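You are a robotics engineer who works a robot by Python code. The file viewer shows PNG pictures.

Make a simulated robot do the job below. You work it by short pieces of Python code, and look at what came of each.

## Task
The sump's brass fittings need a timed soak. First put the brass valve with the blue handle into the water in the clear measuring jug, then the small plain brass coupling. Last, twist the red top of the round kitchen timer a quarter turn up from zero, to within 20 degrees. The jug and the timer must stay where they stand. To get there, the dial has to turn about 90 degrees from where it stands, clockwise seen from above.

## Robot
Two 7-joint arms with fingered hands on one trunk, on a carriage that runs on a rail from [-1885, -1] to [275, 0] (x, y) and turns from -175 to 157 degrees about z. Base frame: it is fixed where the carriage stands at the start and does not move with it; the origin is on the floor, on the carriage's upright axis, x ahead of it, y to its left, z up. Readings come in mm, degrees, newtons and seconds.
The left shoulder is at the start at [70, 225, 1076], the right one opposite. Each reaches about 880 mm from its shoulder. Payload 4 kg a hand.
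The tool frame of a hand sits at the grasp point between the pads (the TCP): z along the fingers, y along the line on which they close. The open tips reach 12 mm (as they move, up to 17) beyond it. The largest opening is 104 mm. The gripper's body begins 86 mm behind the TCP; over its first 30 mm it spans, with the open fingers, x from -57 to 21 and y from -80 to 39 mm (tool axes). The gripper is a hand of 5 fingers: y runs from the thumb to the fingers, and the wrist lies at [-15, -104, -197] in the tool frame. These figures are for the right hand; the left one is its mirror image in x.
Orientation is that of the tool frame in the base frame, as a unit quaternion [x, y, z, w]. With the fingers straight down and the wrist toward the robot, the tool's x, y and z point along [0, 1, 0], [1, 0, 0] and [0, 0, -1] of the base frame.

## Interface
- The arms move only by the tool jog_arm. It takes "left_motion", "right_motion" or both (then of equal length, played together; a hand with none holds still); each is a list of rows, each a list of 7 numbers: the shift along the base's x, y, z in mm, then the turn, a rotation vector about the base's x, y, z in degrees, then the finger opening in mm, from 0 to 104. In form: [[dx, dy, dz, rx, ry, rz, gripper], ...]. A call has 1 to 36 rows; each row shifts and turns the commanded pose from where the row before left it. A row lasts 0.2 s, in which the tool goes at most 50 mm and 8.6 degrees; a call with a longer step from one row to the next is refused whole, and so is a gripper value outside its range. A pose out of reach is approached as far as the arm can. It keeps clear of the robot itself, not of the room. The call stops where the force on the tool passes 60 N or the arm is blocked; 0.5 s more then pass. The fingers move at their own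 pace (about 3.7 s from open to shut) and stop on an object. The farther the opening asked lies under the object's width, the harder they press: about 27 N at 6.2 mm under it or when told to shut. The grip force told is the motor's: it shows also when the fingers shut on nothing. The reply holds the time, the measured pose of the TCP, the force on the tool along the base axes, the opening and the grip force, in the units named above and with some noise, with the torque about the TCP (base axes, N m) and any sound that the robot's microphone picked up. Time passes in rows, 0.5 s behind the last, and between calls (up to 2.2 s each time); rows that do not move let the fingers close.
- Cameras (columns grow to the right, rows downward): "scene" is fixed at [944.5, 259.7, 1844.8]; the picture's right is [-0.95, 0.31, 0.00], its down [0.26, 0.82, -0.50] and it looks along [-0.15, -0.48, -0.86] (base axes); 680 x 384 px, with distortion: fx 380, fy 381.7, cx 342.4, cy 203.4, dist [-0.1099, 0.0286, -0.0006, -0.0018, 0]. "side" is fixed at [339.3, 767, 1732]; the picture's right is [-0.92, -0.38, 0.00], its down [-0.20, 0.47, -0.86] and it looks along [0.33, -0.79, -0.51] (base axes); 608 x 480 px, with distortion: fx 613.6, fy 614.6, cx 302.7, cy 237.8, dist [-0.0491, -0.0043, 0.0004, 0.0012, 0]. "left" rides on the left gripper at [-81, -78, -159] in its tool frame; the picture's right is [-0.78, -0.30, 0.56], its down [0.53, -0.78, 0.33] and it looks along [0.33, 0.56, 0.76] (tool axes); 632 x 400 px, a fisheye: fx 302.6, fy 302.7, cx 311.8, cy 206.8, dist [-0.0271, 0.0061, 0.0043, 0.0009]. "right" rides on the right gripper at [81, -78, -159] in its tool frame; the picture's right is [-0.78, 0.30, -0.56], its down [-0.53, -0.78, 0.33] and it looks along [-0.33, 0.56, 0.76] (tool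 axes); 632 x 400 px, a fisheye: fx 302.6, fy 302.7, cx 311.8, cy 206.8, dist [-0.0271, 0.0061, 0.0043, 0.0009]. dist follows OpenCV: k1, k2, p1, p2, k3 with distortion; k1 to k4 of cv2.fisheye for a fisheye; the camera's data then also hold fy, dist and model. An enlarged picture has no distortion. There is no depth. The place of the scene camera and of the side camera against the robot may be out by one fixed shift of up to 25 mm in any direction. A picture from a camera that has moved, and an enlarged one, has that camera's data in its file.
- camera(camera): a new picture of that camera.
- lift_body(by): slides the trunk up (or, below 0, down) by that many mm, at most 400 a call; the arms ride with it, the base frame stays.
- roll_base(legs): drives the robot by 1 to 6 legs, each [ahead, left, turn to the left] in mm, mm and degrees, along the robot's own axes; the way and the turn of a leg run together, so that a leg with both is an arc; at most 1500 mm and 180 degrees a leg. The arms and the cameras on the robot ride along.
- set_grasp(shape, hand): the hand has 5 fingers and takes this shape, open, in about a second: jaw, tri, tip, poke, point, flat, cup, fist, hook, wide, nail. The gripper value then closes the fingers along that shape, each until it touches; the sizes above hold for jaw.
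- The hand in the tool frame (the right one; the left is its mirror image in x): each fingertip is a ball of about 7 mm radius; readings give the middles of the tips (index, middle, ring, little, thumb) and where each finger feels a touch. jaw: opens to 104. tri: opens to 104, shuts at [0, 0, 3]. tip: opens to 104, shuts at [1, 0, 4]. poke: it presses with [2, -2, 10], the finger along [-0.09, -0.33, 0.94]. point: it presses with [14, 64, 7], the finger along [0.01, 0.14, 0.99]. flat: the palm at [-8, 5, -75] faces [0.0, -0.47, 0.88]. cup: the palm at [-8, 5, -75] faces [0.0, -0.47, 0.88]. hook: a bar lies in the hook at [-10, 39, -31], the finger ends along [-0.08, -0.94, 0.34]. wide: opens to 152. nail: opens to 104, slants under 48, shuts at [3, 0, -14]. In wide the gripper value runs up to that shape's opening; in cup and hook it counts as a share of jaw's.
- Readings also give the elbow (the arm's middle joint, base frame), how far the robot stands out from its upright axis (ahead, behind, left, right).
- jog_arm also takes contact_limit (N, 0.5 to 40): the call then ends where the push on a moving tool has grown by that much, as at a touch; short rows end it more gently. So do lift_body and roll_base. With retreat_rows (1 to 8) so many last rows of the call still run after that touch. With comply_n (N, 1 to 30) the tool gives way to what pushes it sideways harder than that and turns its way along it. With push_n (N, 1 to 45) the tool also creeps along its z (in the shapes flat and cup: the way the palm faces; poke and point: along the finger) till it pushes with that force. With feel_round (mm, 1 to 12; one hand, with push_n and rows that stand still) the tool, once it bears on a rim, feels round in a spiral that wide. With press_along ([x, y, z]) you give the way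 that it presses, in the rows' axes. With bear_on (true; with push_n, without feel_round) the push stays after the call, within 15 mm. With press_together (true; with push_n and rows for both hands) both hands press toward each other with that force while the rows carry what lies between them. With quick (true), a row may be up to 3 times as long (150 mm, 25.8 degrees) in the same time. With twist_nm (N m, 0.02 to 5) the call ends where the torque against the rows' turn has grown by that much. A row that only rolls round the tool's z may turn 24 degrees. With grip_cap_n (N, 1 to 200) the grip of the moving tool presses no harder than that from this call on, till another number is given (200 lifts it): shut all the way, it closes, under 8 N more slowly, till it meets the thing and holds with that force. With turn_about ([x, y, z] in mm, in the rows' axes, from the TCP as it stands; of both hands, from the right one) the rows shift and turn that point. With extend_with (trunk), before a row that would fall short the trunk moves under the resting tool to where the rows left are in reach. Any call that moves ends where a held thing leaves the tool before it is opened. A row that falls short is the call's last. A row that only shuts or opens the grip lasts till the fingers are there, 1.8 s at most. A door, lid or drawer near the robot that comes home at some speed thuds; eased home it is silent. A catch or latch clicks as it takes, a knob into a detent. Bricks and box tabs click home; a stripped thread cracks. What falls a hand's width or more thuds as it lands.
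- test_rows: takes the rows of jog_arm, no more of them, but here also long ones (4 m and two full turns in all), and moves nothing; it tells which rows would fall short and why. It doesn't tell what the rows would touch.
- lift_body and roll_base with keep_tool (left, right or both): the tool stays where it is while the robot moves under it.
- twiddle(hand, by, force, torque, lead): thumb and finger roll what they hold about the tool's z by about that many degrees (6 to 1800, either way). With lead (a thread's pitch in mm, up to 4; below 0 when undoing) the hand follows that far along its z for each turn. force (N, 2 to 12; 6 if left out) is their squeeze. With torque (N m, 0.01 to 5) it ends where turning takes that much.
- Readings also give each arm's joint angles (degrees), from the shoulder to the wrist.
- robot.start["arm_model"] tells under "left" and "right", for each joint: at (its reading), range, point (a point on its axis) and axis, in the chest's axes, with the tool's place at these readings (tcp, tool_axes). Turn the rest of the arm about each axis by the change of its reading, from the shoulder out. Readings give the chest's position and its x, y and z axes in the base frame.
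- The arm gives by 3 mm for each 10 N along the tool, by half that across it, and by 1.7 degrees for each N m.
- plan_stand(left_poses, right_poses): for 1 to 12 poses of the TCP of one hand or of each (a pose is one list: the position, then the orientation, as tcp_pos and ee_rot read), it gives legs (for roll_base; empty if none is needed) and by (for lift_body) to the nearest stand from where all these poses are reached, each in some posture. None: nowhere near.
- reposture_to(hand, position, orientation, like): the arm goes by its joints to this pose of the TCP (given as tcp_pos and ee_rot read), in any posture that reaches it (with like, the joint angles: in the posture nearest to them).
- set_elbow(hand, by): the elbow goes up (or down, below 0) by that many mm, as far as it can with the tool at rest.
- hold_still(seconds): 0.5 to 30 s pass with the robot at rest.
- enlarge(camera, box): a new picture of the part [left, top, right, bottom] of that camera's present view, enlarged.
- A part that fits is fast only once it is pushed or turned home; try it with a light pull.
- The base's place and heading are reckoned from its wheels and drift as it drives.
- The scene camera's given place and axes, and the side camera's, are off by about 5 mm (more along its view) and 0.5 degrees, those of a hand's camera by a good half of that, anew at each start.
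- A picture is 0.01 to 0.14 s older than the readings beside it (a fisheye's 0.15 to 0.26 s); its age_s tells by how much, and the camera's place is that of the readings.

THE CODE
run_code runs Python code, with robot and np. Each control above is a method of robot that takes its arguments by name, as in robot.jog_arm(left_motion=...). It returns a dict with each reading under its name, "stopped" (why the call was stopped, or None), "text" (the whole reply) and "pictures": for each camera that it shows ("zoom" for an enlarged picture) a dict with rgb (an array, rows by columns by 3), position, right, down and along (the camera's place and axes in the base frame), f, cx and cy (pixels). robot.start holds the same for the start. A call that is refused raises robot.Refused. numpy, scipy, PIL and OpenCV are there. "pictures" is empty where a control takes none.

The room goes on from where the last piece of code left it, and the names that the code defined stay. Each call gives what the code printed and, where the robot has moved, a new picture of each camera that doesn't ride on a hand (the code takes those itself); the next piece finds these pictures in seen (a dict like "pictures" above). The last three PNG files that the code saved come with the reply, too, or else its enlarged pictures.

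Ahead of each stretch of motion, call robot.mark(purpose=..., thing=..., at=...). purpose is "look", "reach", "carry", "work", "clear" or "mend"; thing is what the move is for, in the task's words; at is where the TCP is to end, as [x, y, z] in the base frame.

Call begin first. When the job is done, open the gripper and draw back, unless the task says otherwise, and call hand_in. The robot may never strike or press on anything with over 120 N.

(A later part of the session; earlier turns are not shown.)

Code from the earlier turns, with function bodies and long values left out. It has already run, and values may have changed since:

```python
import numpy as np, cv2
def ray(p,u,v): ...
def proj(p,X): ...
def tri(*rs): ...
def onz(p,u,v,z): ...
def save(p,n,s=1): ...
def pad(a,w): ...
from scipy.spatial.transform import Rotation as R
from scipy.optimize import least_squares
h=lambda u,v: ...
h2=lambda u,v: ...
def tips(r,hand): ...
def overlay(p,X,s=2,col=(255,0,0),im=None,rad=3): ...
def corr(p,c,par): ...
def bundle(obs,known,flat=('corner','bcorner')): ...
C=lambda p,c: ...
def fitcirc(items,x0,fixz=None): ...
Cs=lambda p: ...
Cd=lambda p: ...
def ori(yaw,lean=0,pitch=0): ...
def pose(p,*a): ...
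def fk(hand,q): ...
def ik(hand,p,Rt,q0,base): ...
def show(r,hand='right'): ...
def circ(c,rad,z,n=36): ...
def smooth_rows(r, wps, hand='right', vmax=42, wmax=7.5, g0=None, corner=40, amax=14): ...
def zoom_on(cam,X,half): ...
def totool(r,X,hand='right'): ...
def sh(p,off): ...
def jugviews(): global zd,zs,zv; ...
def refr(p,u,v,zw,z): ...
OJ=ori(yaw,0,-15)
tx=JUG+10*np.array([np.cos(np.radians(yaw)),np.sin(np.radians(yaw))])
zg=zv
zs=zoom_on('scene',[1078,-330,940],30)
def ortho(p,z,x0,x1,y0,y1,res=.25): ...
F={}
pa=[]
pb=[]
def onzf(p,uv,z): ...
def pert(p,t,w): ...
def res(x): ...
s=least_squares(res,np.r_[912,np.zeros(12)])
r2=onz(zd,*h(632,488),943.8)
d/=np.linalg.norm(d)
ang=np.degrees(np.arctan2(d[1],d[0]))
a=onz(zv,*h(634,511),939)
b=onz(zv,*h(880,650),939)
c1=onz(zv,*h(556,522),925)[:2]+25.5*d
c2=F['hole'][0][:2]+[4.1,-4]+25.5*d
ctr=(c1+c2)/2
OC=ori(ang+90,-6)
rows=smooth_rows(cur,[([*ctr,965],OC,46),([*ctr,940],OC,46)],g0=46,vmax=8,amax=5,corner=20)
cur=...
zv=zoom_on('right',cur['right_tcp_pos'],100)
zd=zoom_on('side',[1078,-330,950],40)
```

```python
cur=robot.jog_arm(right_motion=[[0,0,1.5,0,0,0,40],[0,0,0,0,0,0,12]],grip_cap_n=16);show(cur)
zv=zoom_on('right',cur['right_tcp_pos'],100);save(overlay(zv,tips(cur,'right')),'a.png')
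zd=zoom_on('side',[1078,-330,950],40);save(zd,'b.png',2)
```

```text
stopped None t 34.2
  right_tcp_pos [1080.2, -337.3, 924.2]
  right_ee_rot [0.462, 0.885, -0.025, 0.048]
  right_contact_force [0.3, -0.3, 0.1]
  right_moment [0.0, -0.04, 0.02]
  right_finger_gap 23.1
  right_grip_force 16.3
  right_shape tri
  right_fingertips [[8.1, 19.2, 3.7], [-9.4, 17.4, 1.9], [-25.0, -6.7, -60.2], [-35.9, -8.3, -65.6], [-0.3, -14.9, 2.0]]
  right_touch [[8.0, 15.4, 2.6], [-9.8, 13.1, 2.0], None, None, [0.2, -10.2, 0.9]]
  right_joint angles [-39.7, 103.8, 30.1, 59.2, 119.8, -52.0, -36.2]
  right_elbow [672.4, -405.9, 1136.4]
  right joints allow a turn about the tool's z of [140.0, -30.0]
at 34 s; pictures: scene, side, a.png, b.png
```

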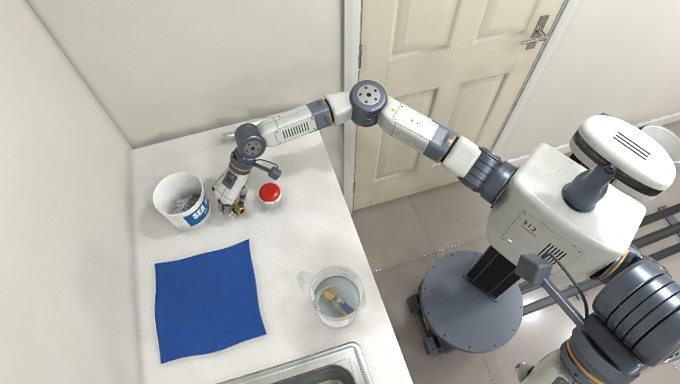

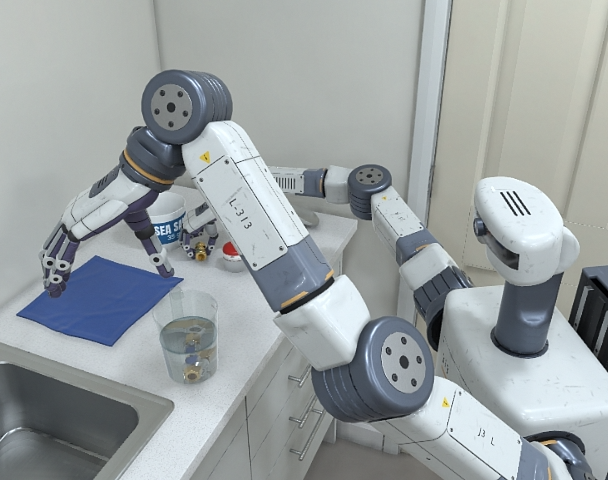

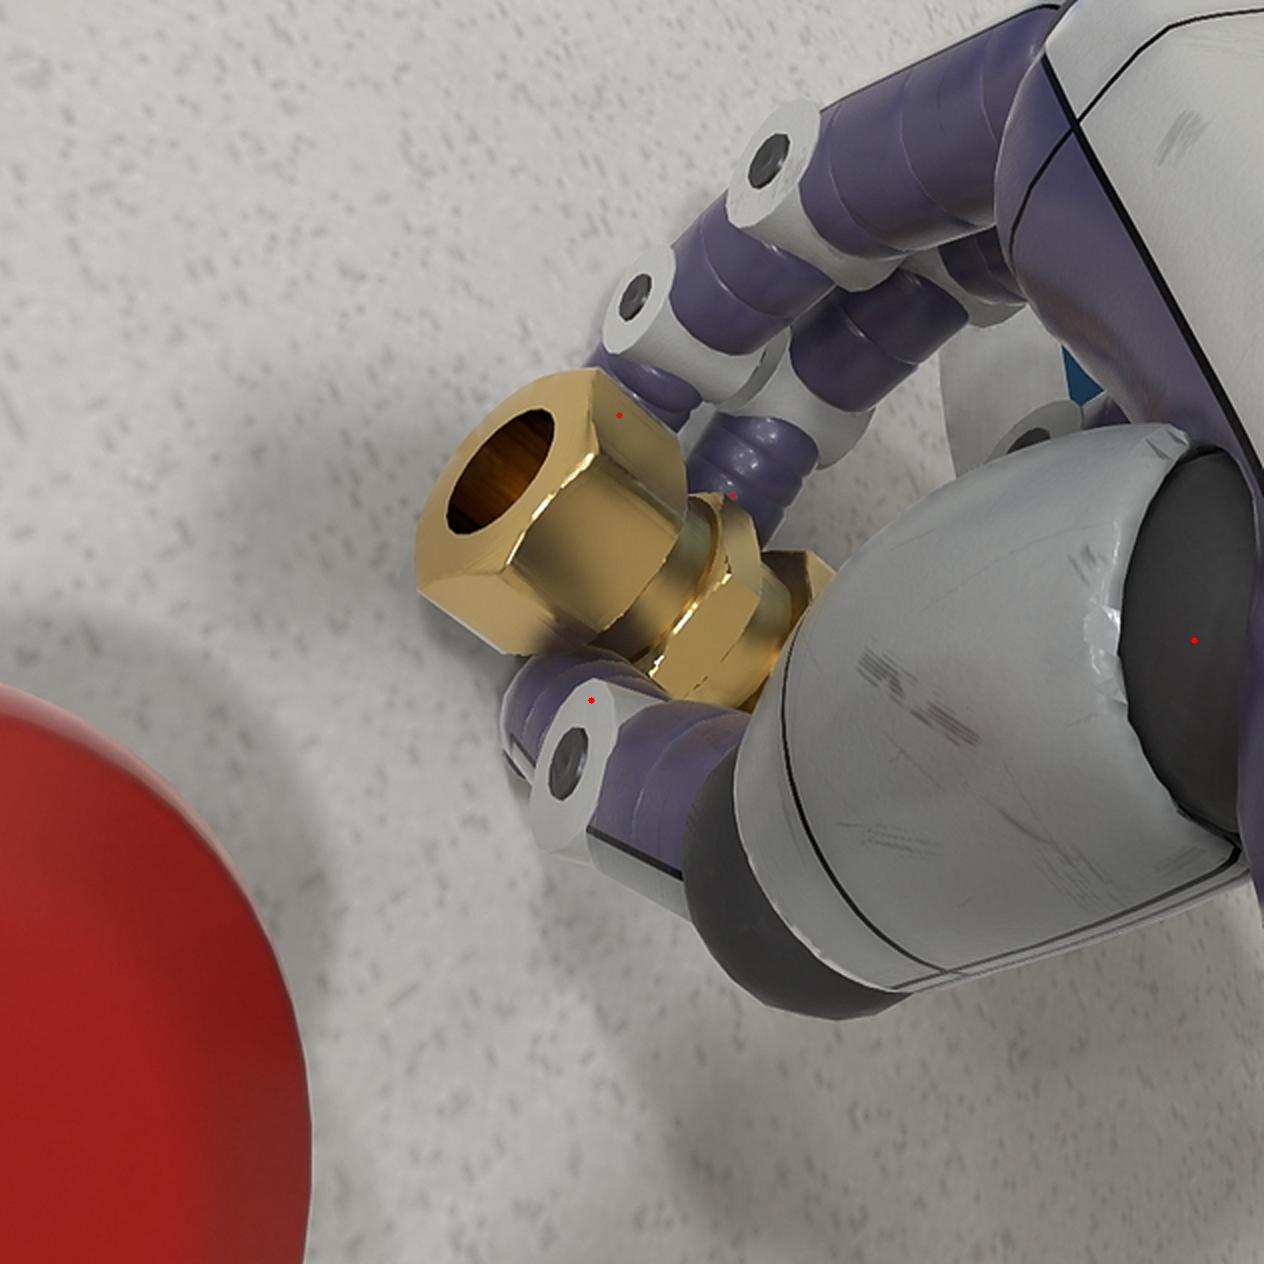

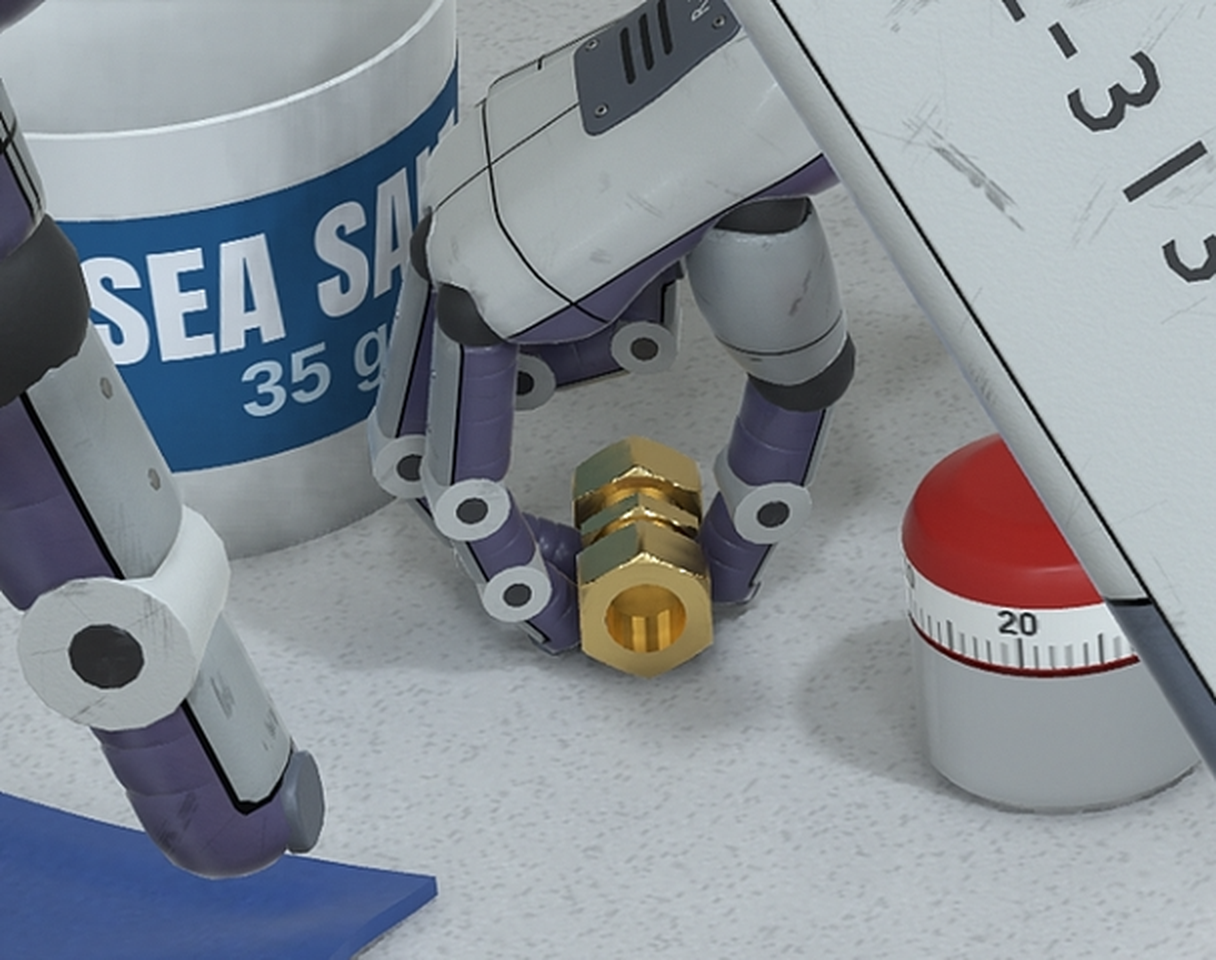

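```python
rows=smooth_rows(cur,[([1074,-329,1000],OC,12),([1045,-275,1095],OC,12),([tx[0]+6,tx[1]-14,1120],OJ,12),([*tx,1085],OJ,12)],vmax=36,amax=8,corner=36)
tr=robot.test_rows(right_motion=rows+[[0,0,-33,0,0,0,12]]*2)['text'];print(len(rows),tr)
if tr.startswith('every row'):
    robot.mark(purpose='carry',thing='small plain brass coupling',at=[float(tx[0]),float(tx[1]),1015])
    cur=robot.jog_arm(right_motion=rows);show(cur)
    if cur['stopped'] is None: jugviews()
```

```text
19 every row is in reach
right fingertips at the last pose, as now bent (base frame): [[909.0, 41.0, 1020.0], [914.0, 25.0, 1022.0], [887.0, -8.0, 1075.0], [890.0, -19.0, 1081.0], [883.0, 19.0, 1014.0]]
stopped None t 38.3
  right_tcp_pos [894.5, 25.0, 1085.4]
  right_ee_rot [0.518, 0.846, 0.112, 0.064]
  right_contact_force [0.0, 0.7, -0.8]
  right_moment [0.03, -0.03, -0.01]
  right_finger_gap 22.5
  right_grip_force 16.5
  right_shape tri
  right_fingertips [[9.0, 18.2, 4.2], [-8.9, 16.9, 2.8], [-25.1, -4.8, -66.5], [-37.1, -5.2, -71.8], [-0.3, -14.9, 2.0]]
  right_touch [[7.9, 15.4, 1.6], [-8.9, 13.1, 2.6], None, None, [-0.4, -9.8, 0.8]]
  right_joint angles [-16.0, 127.1, 31.1, 117.3, 81.7, -49.5, 63.0]
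  right_elbow [642.1, -351.8, 1277.9]
  right joints allow a turn about the tool's z of [110.0, -170.0]
at 38 s; pictures: scene, side, a.png, b.png, c.png
```

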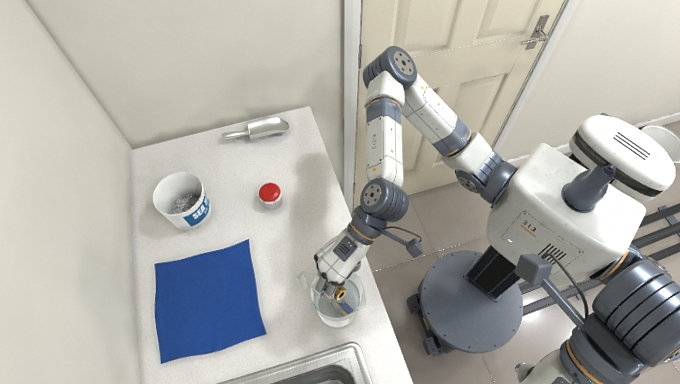

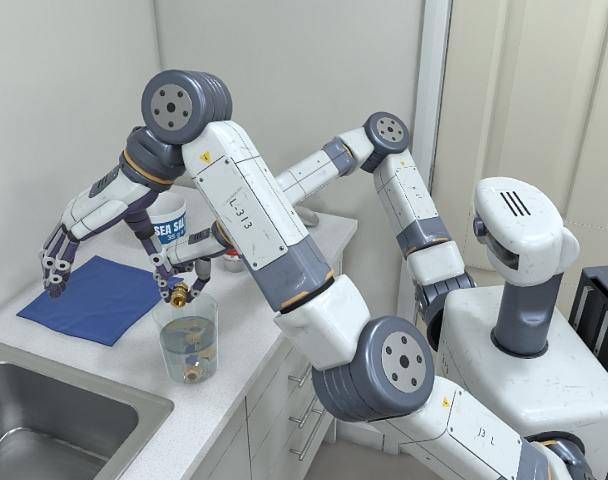

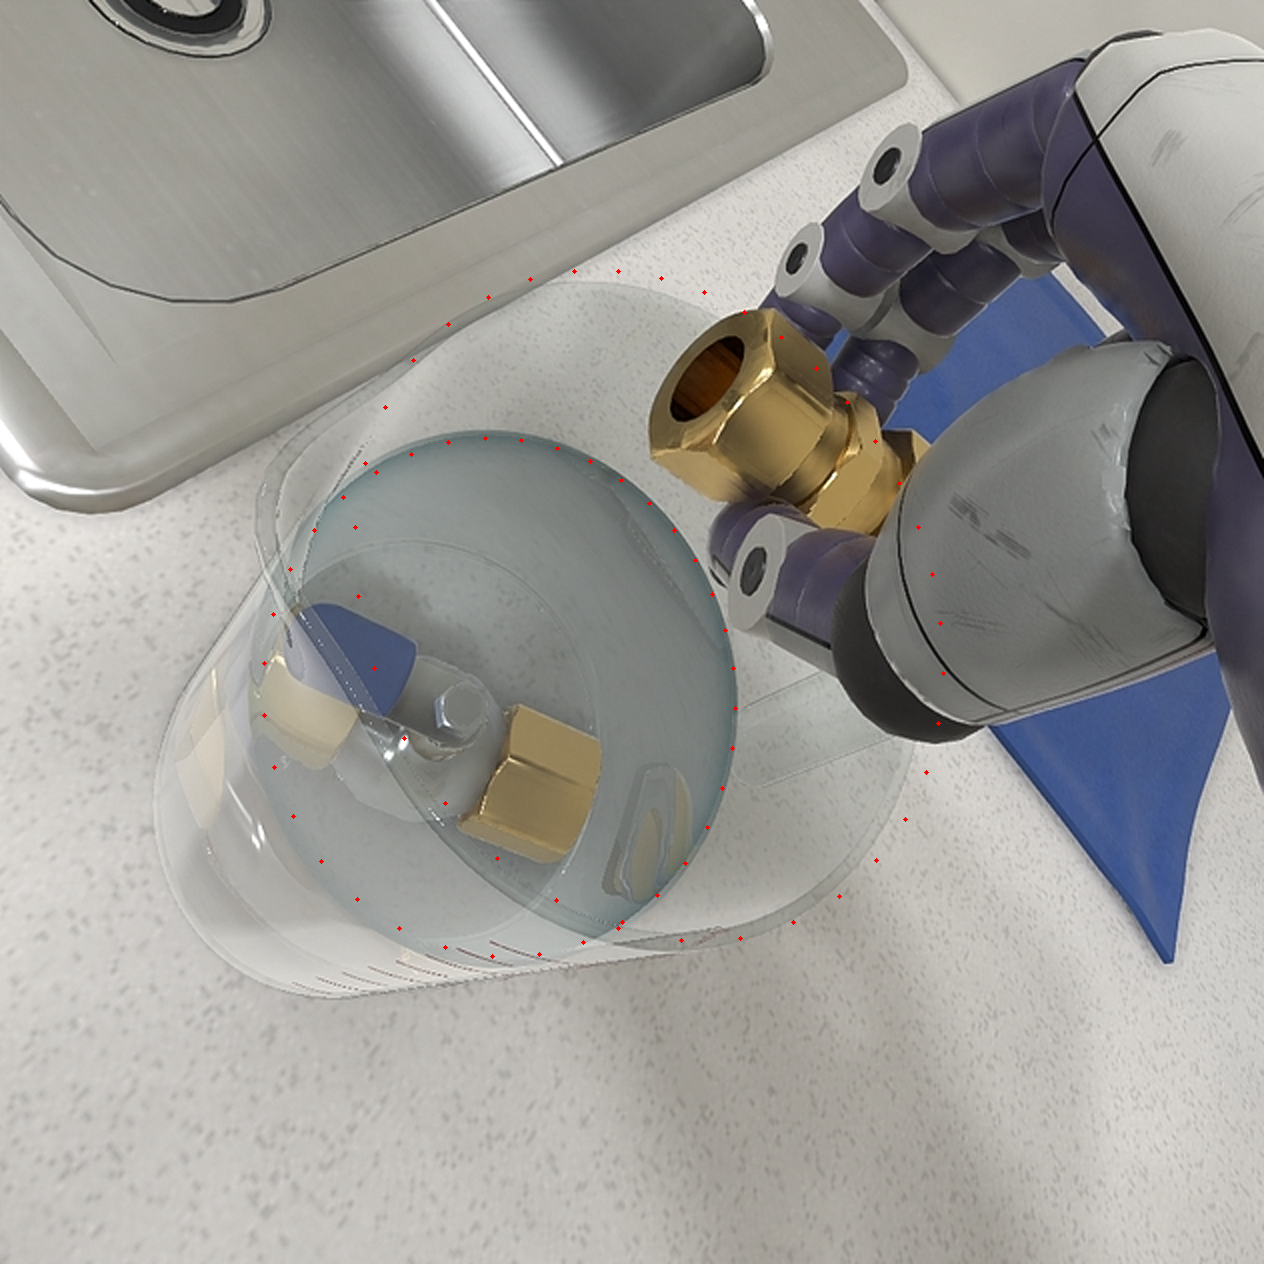

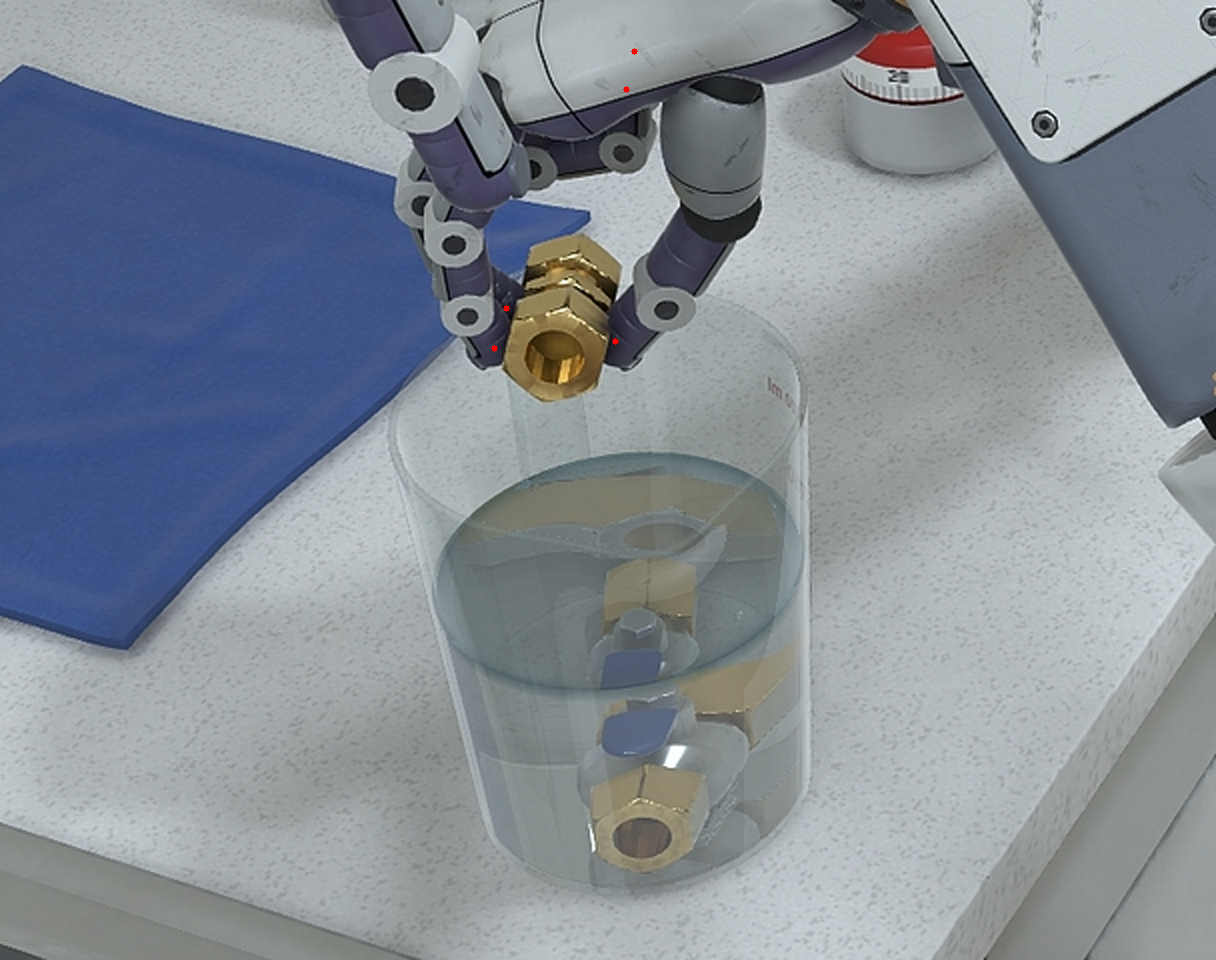

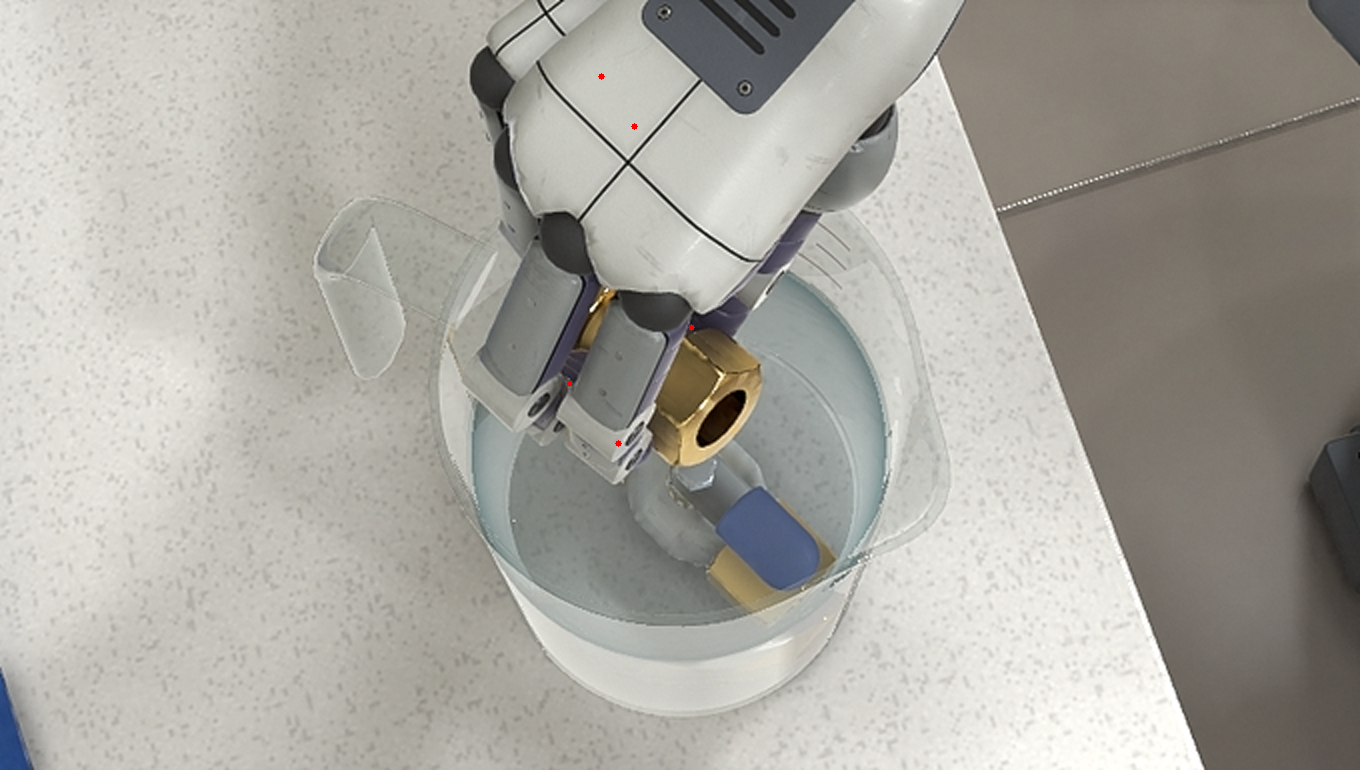

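```python
rows=smooth_rows(cur,[([893.8,25,1011],OJ,12)],vmax=8,amax=4)
cur=robot.jog_arm(right_motion=rows,contact_limit=2.5);show(cur)
if cur['stopped'] is None:
    robot.mark(purpose='clear',thing='small plain brass coupling',at=[894,25,1100])
    cur=robot.jog_arm(right_motion=[[0,0,0,0,0,0,31]]);show(cur)
jugviews()
```

```text
stopped None t 41.8
  right_tcp_pos [894.6, 25.6, 1012.3]
  right_ee_rot [0.517, 0.846, 0.113, 0.069]
  right_contact_force [-0.2, 0.0, -0.7]
  right_moment [0.0, -0.02, 0.04]
  right_finger_gap 23.0
  right_grip_force 16.2
  right_shape tri
  right_fingertips [[8.8, 19.1, 2.7], [-8.9, 16.9, 2.8], [-23.5, -4.2, -65.1], [-37.1, -5.2, -71.8], [-0.3, -14.9, 2.0]]
  right_touch [[8.6, 15.2, 1.1], [-9.6, 12.8, 2.4], None, None, [0.2, -9.8, 1.4]]
  right_joint angles [-22.8, 124.8, 27.7, 123.3, 64.6, -46.5, 75.9]
  right_elbow [660.0, -350.3, 1257.9]
  right joints allow a turn about the tool's z of [120.0, -30.0]
stopped None t 43.1
  left_mean force [0.05, -0.02, 0.15]
  right_tcp_pos [894.6, 25.6, 1012.8]
  right_ee_rot [0.517, 0.846, 0.113, 0.069]
  right_contact_force [1.1, 0.4, -0.2]
  right_mean force [0.12, 0.06, -0.01]
  right_moment [0.0, 0.02, 0.01]
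  right_finger_gap 31.7
  right_grip_force 0.1
  right_shape tri
  right_fingertips [[8.3, 22.4, 4.4], [-8.9, 21.8, 3.3], [-25.0, -6.0, -58.7], [-37.2, -8.0, -64.4], [0.6, -22.7, 3.2]]
  right_touch [None, None, None, None, [3.3, -49.1, -53.3]]
  right_joint angles [-22.7, 124.9, 27.7, 123.3, 64.7, -46.6, 75.9]
  right_elbow [660.0, -350.3, 1257.9]
  right joints allow a turn about the tool's z of [120.0, -30.0]
at 43 s; pictures: scene, side, a.png, b.png, c.png
```

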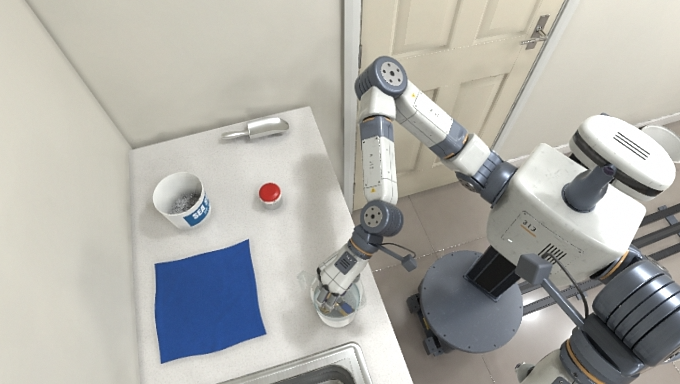

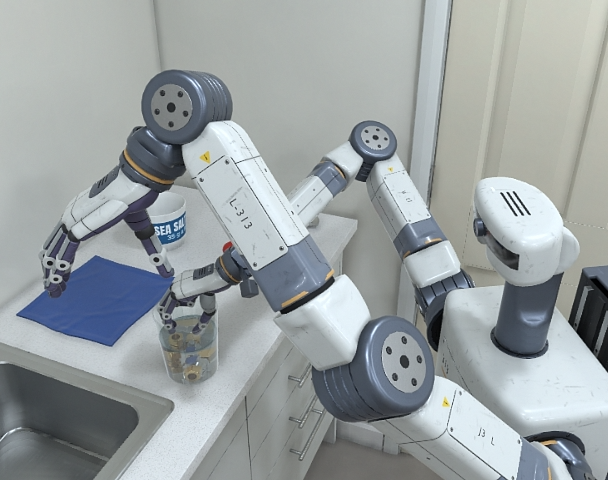

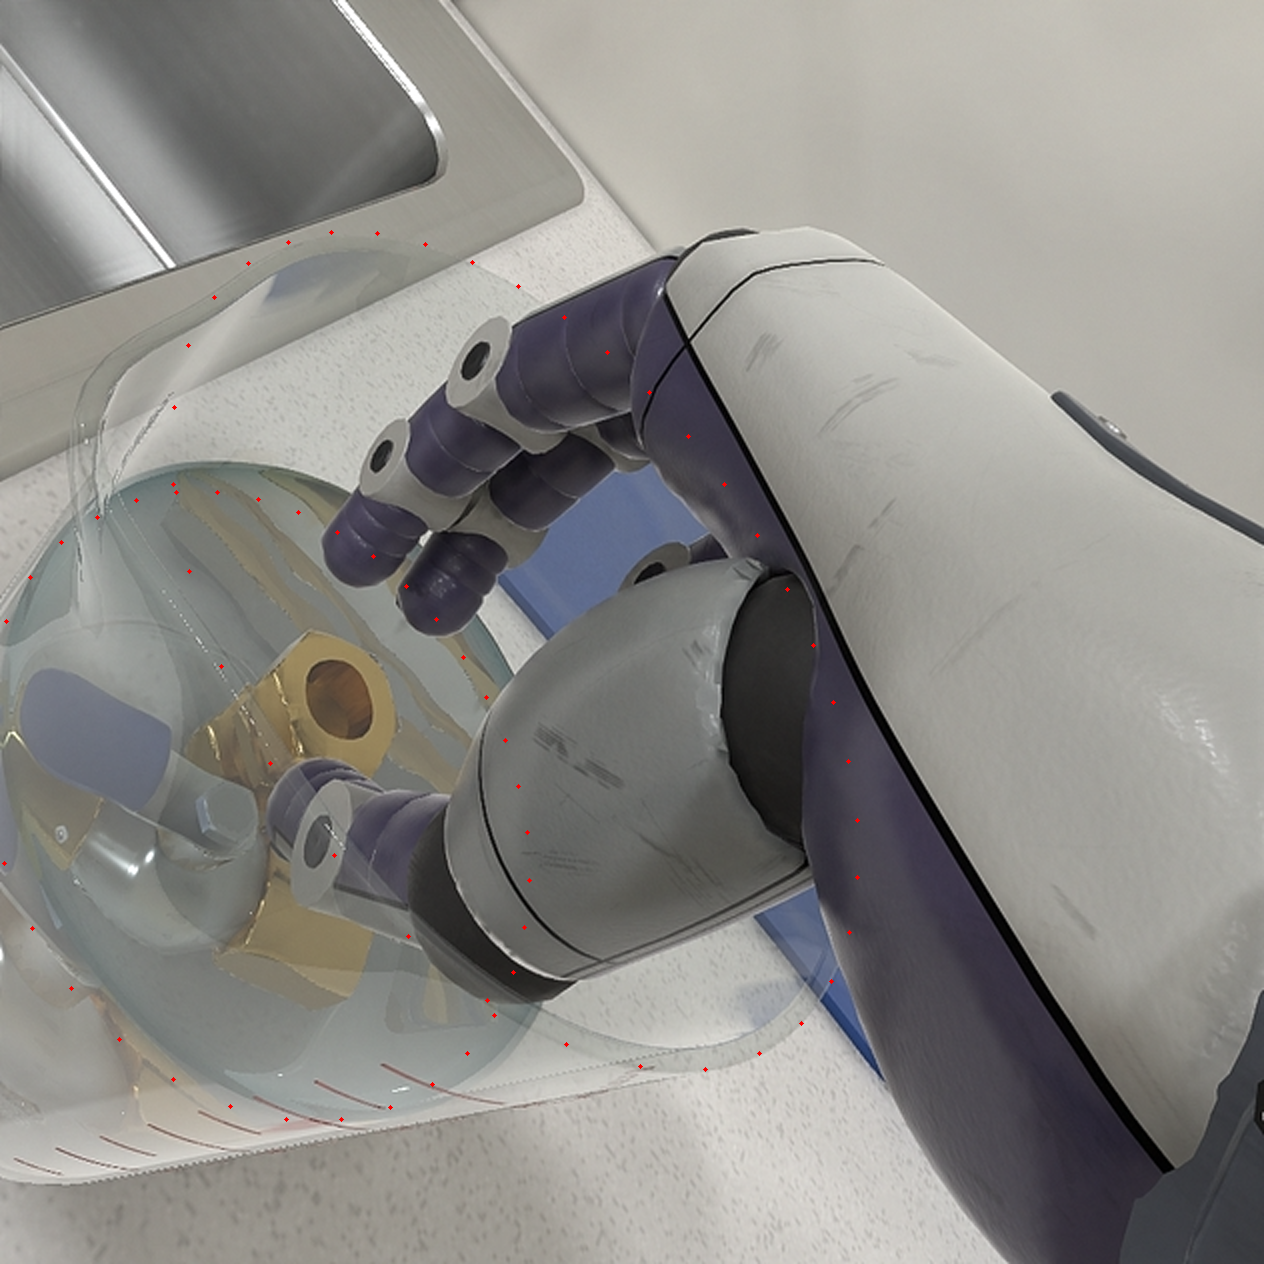

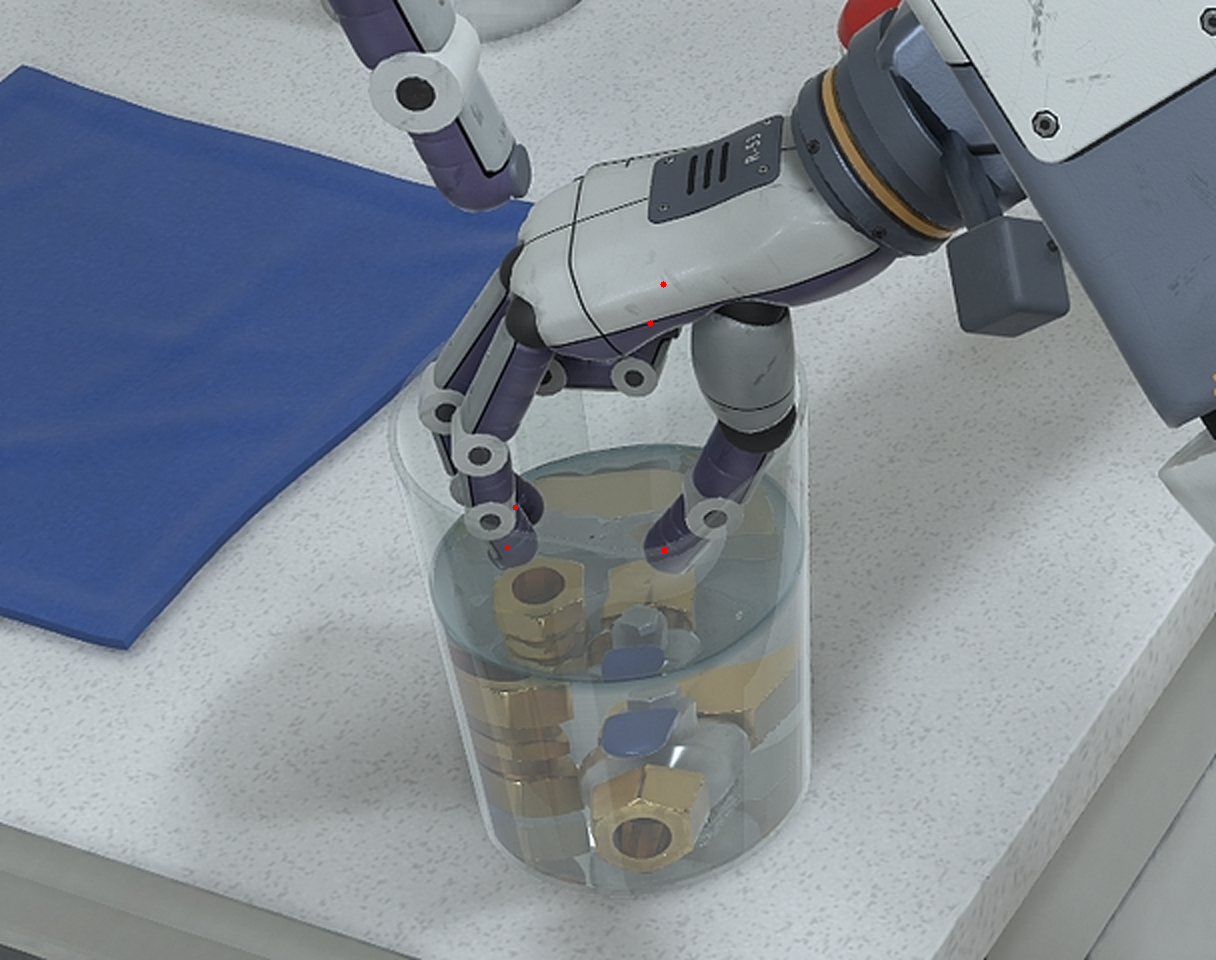

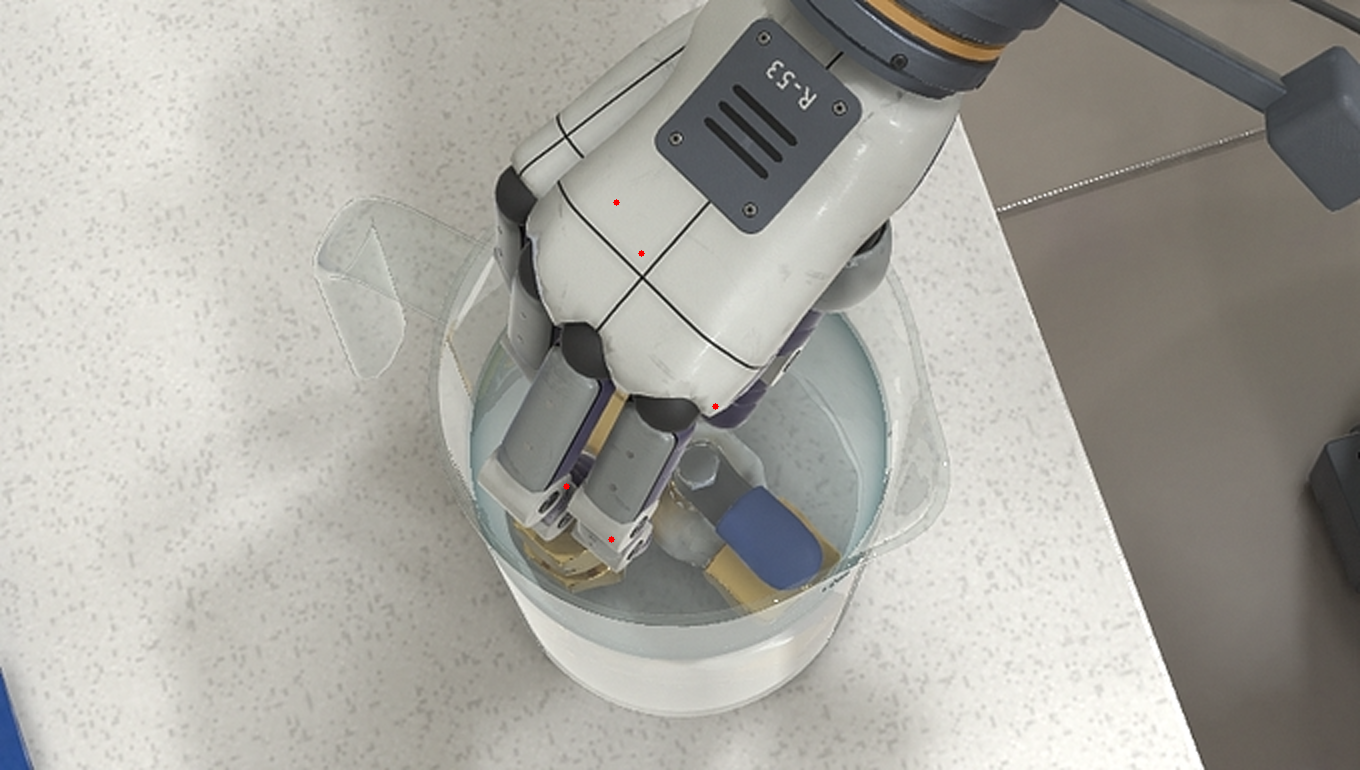

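```python
TM=np.array([977,-333.]);Y0=48
rows=smooth_rows(cur,[([897,27,1078],OJ,31),([897,26,1112],OJ,31),([972,-315,1085],ori(Y0),84),([*TM,1000],ori(Y0),84)],g0=31,vmax=40,amax=11,corner=32)
tr=robot.test_rows(right_motion=rows+[[0,0,-43,0,0,0,84]]+[[0,0,0,0,0,-8,60]]*12+[[0,0,50,0,0,0,84]]*3)['text'];print(len(rows),tr)
print((np.cumsum(np.array(rows)[:,:3],0)+cur['right_tcp_pos']).round(1)[:7])
if tr.startswith('every row'):
    robot.mark(purpose='reach',thing='red top of the round kitchen timer',at=[977,-333,957])
    cur=robot.jog_arm(right_motion=rows);show(cur)
    zv=zoom_on('right',[*TM,940],75);save(overlay(zv,np.vstack([circ(TM,31,958),circ(TM,31,943)]),col=(0,255,0),rad=2),'a.png')
    zs=zoom_on('scene',[*TM,960],30);save(overlay(zs,tips(cur,'right'),col=(0,255,0)),'b.png')
    zd=zoom_on('side',[*TM,960],40);save(overlay(zd,tips(cur,'right'),col=(0,255,0)),'c.png')
```

```text
17 every row is in reach
right fingertips at the last pose, as now bent (base frame): [[997.0, -344.0, 1101.0], [985.0, -356.0, 1103.0], [954.0, -345.0, 1165.0], [944.0, -352.0, 1170.0], [961.0, -316.0, 1102.0]]
[[ 895.    25.8 1023.1]
 [ 895.7   26.3 1043.7]
 [ 896.7   26.6 1074.6]
 [ 898.4   19.9 1105.2]
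 [ 905.1  -10.7 1109. ]
 [ 913.1  -47.2 1106.2]
 [ 921.1  -83.7 1103.3]]
stopped None t 47.0
  right_tcp_pos [975.2, -331.8, 998.2]
  right_ee_rot [0.356, 0.934, 0.002, 0.003]
  right_contact_force [-0.6, -0.8, 0.0]
  right_moment [0.04, 0.04, -0.02]
  right_finger_gap 81.9
  right_grip_force 0.1
  right_shape tri
  right_fingertips [[8.9, 48.6, 4.4], [-8.6, 48.4, 3.7], [-24.8, -7.4, -56.1], [-36.4, -8.3, -62.3], [-0.4, -50.1, 3.3]]
  right_joint angles [4.0, 83.6, 27.3, 74.3, 96.3, -87.6, -34.3]
  right_elbow [631.4, -446.0, 1050.3]
  right joints allow a turn about the tool's z of [200.0, -70.0]
at 47 s; pictures: scene, side, a.png, b.png, c.png
```

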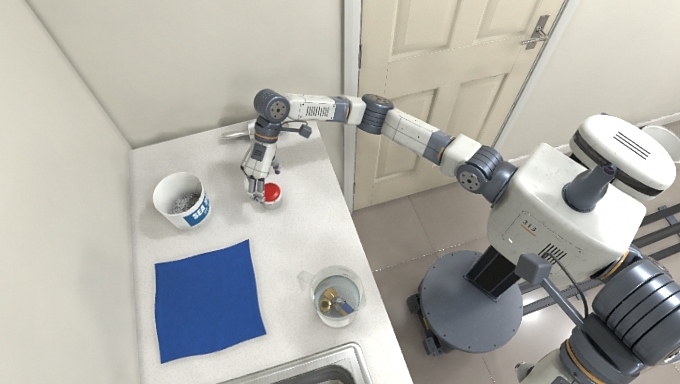

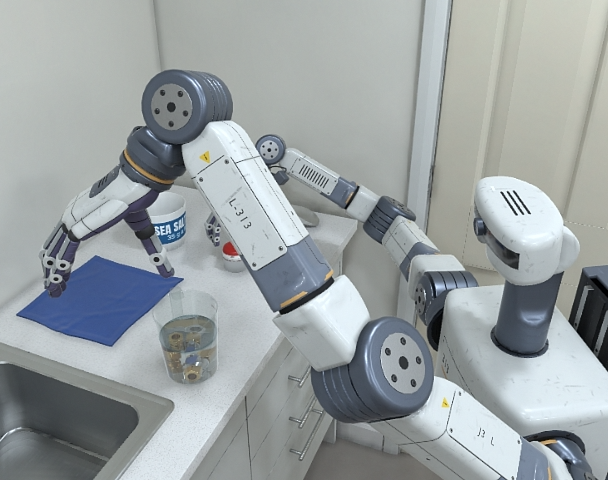

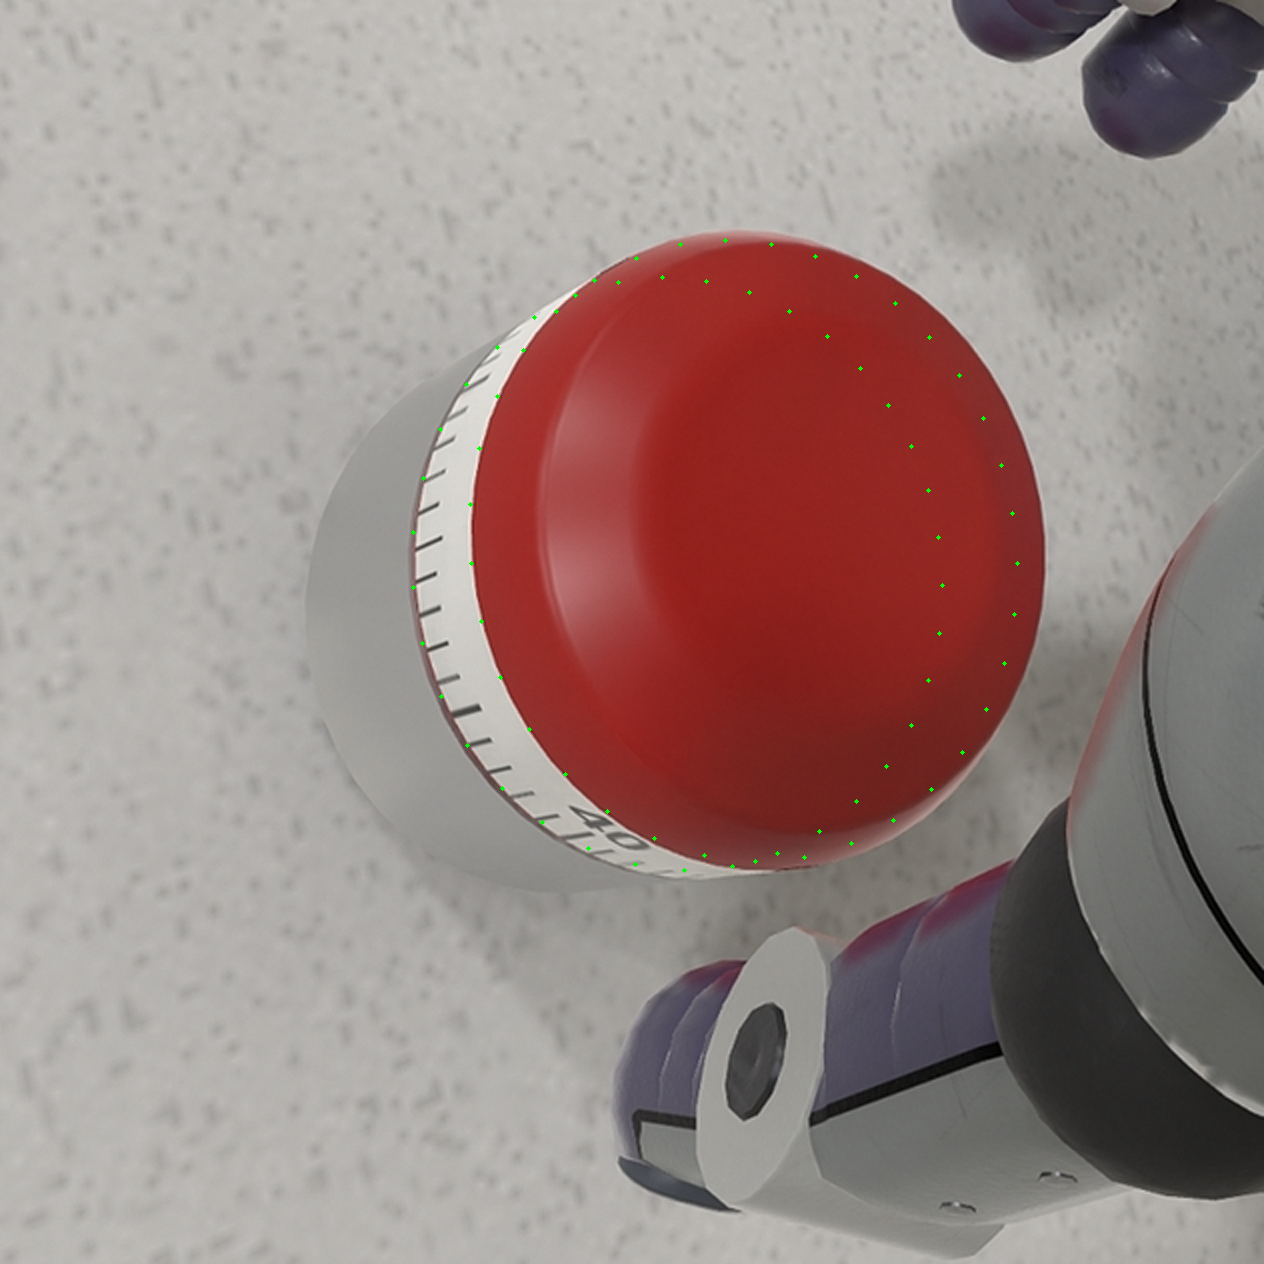

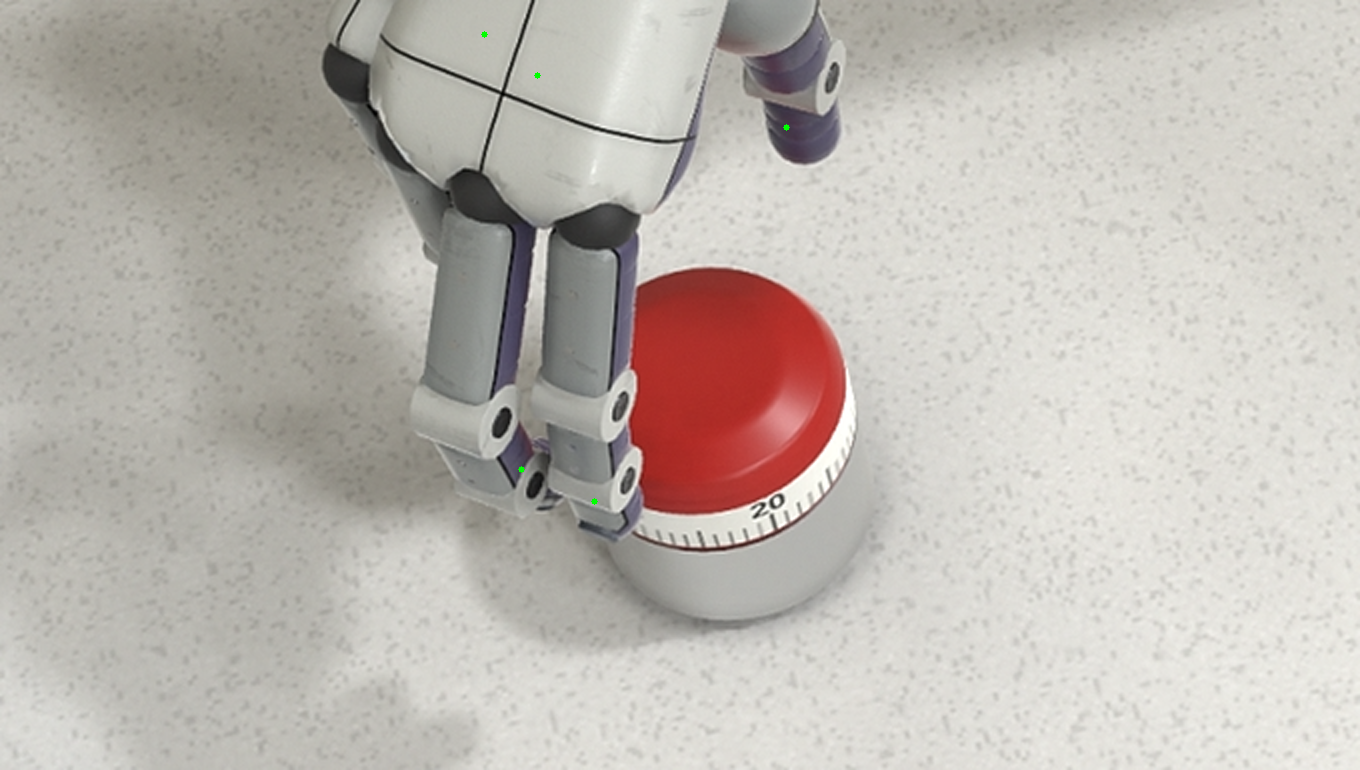

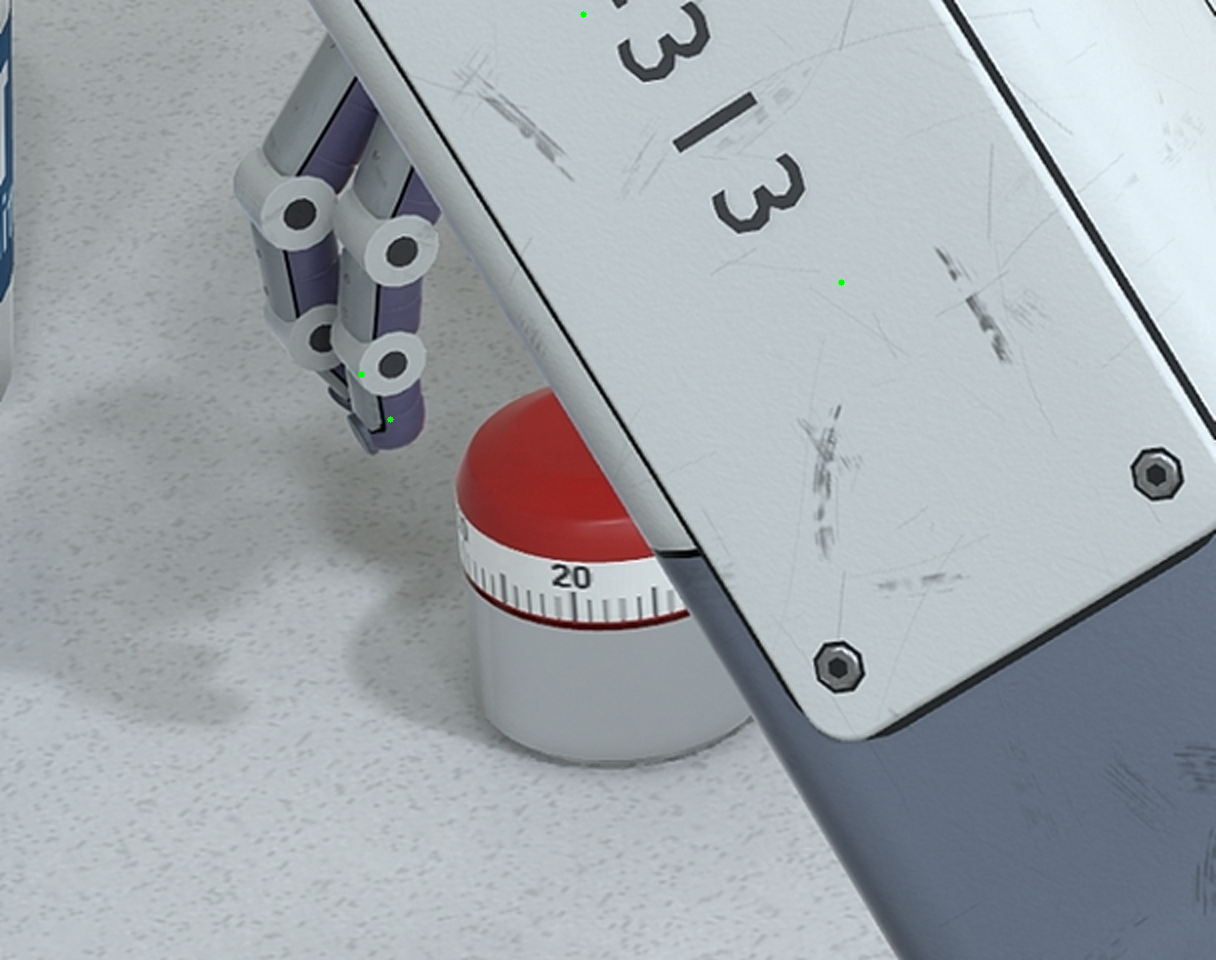

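```python
def avgzoom(cam,X,half,n=6):
    p=robot.camera(camera=cam)['pictures'][cam];u,v=proj(C(p,cam),X)[0]
    box=[int(u-half),int(v-half),int(u+half),int(v+half)]
    zs_=[robot.enlarge(camera=cam,box=box)['pictures']['zoom'] for _ in range(n)]
    q=C(zs_[0],cam);q['f32']=np.mean([z['rgb'].astype(np.float32) for z in zs_],0);q['rgb']=q['f32'].astype(np.uint8);return q
def enh(p,k=14):
    g=p['f32'].mean(2);return np.clip(128+k*(cv2.GaussianBlur(g,(0,0),1)-cv2.GaussianBlur(g,(0,0),10)),0,255).astype(np.uint8)
ref_h=avgzoom('right',[*TM,935],48);ref_s=avgzoom('scene',[974,-329,935],16);ref_d=avgzoom('side',[974,-329,935],20)
for p,n in((ref_h,'a'),(ref_s,'b'),(ref_d,'c')): save(np.hstack([p['rgb'],np.dstack([enh(p)]*3)]),n+'.png',1.3)
def meanread(n=12):
    rs=[robot.camera(camera='right') for _ in range(n)]
    return {k:np.mean([r[k] for r in rs],0).round(4) for k in('right_tcp_pos','right_ee_rot','right_contact_force','right_moment','clock') if k in rs[0]}
print({k:v.tolist() for k,v in meanread().items()})
```

```text
{}
at 47 s; pictures: a.png, b.png, c.png
```

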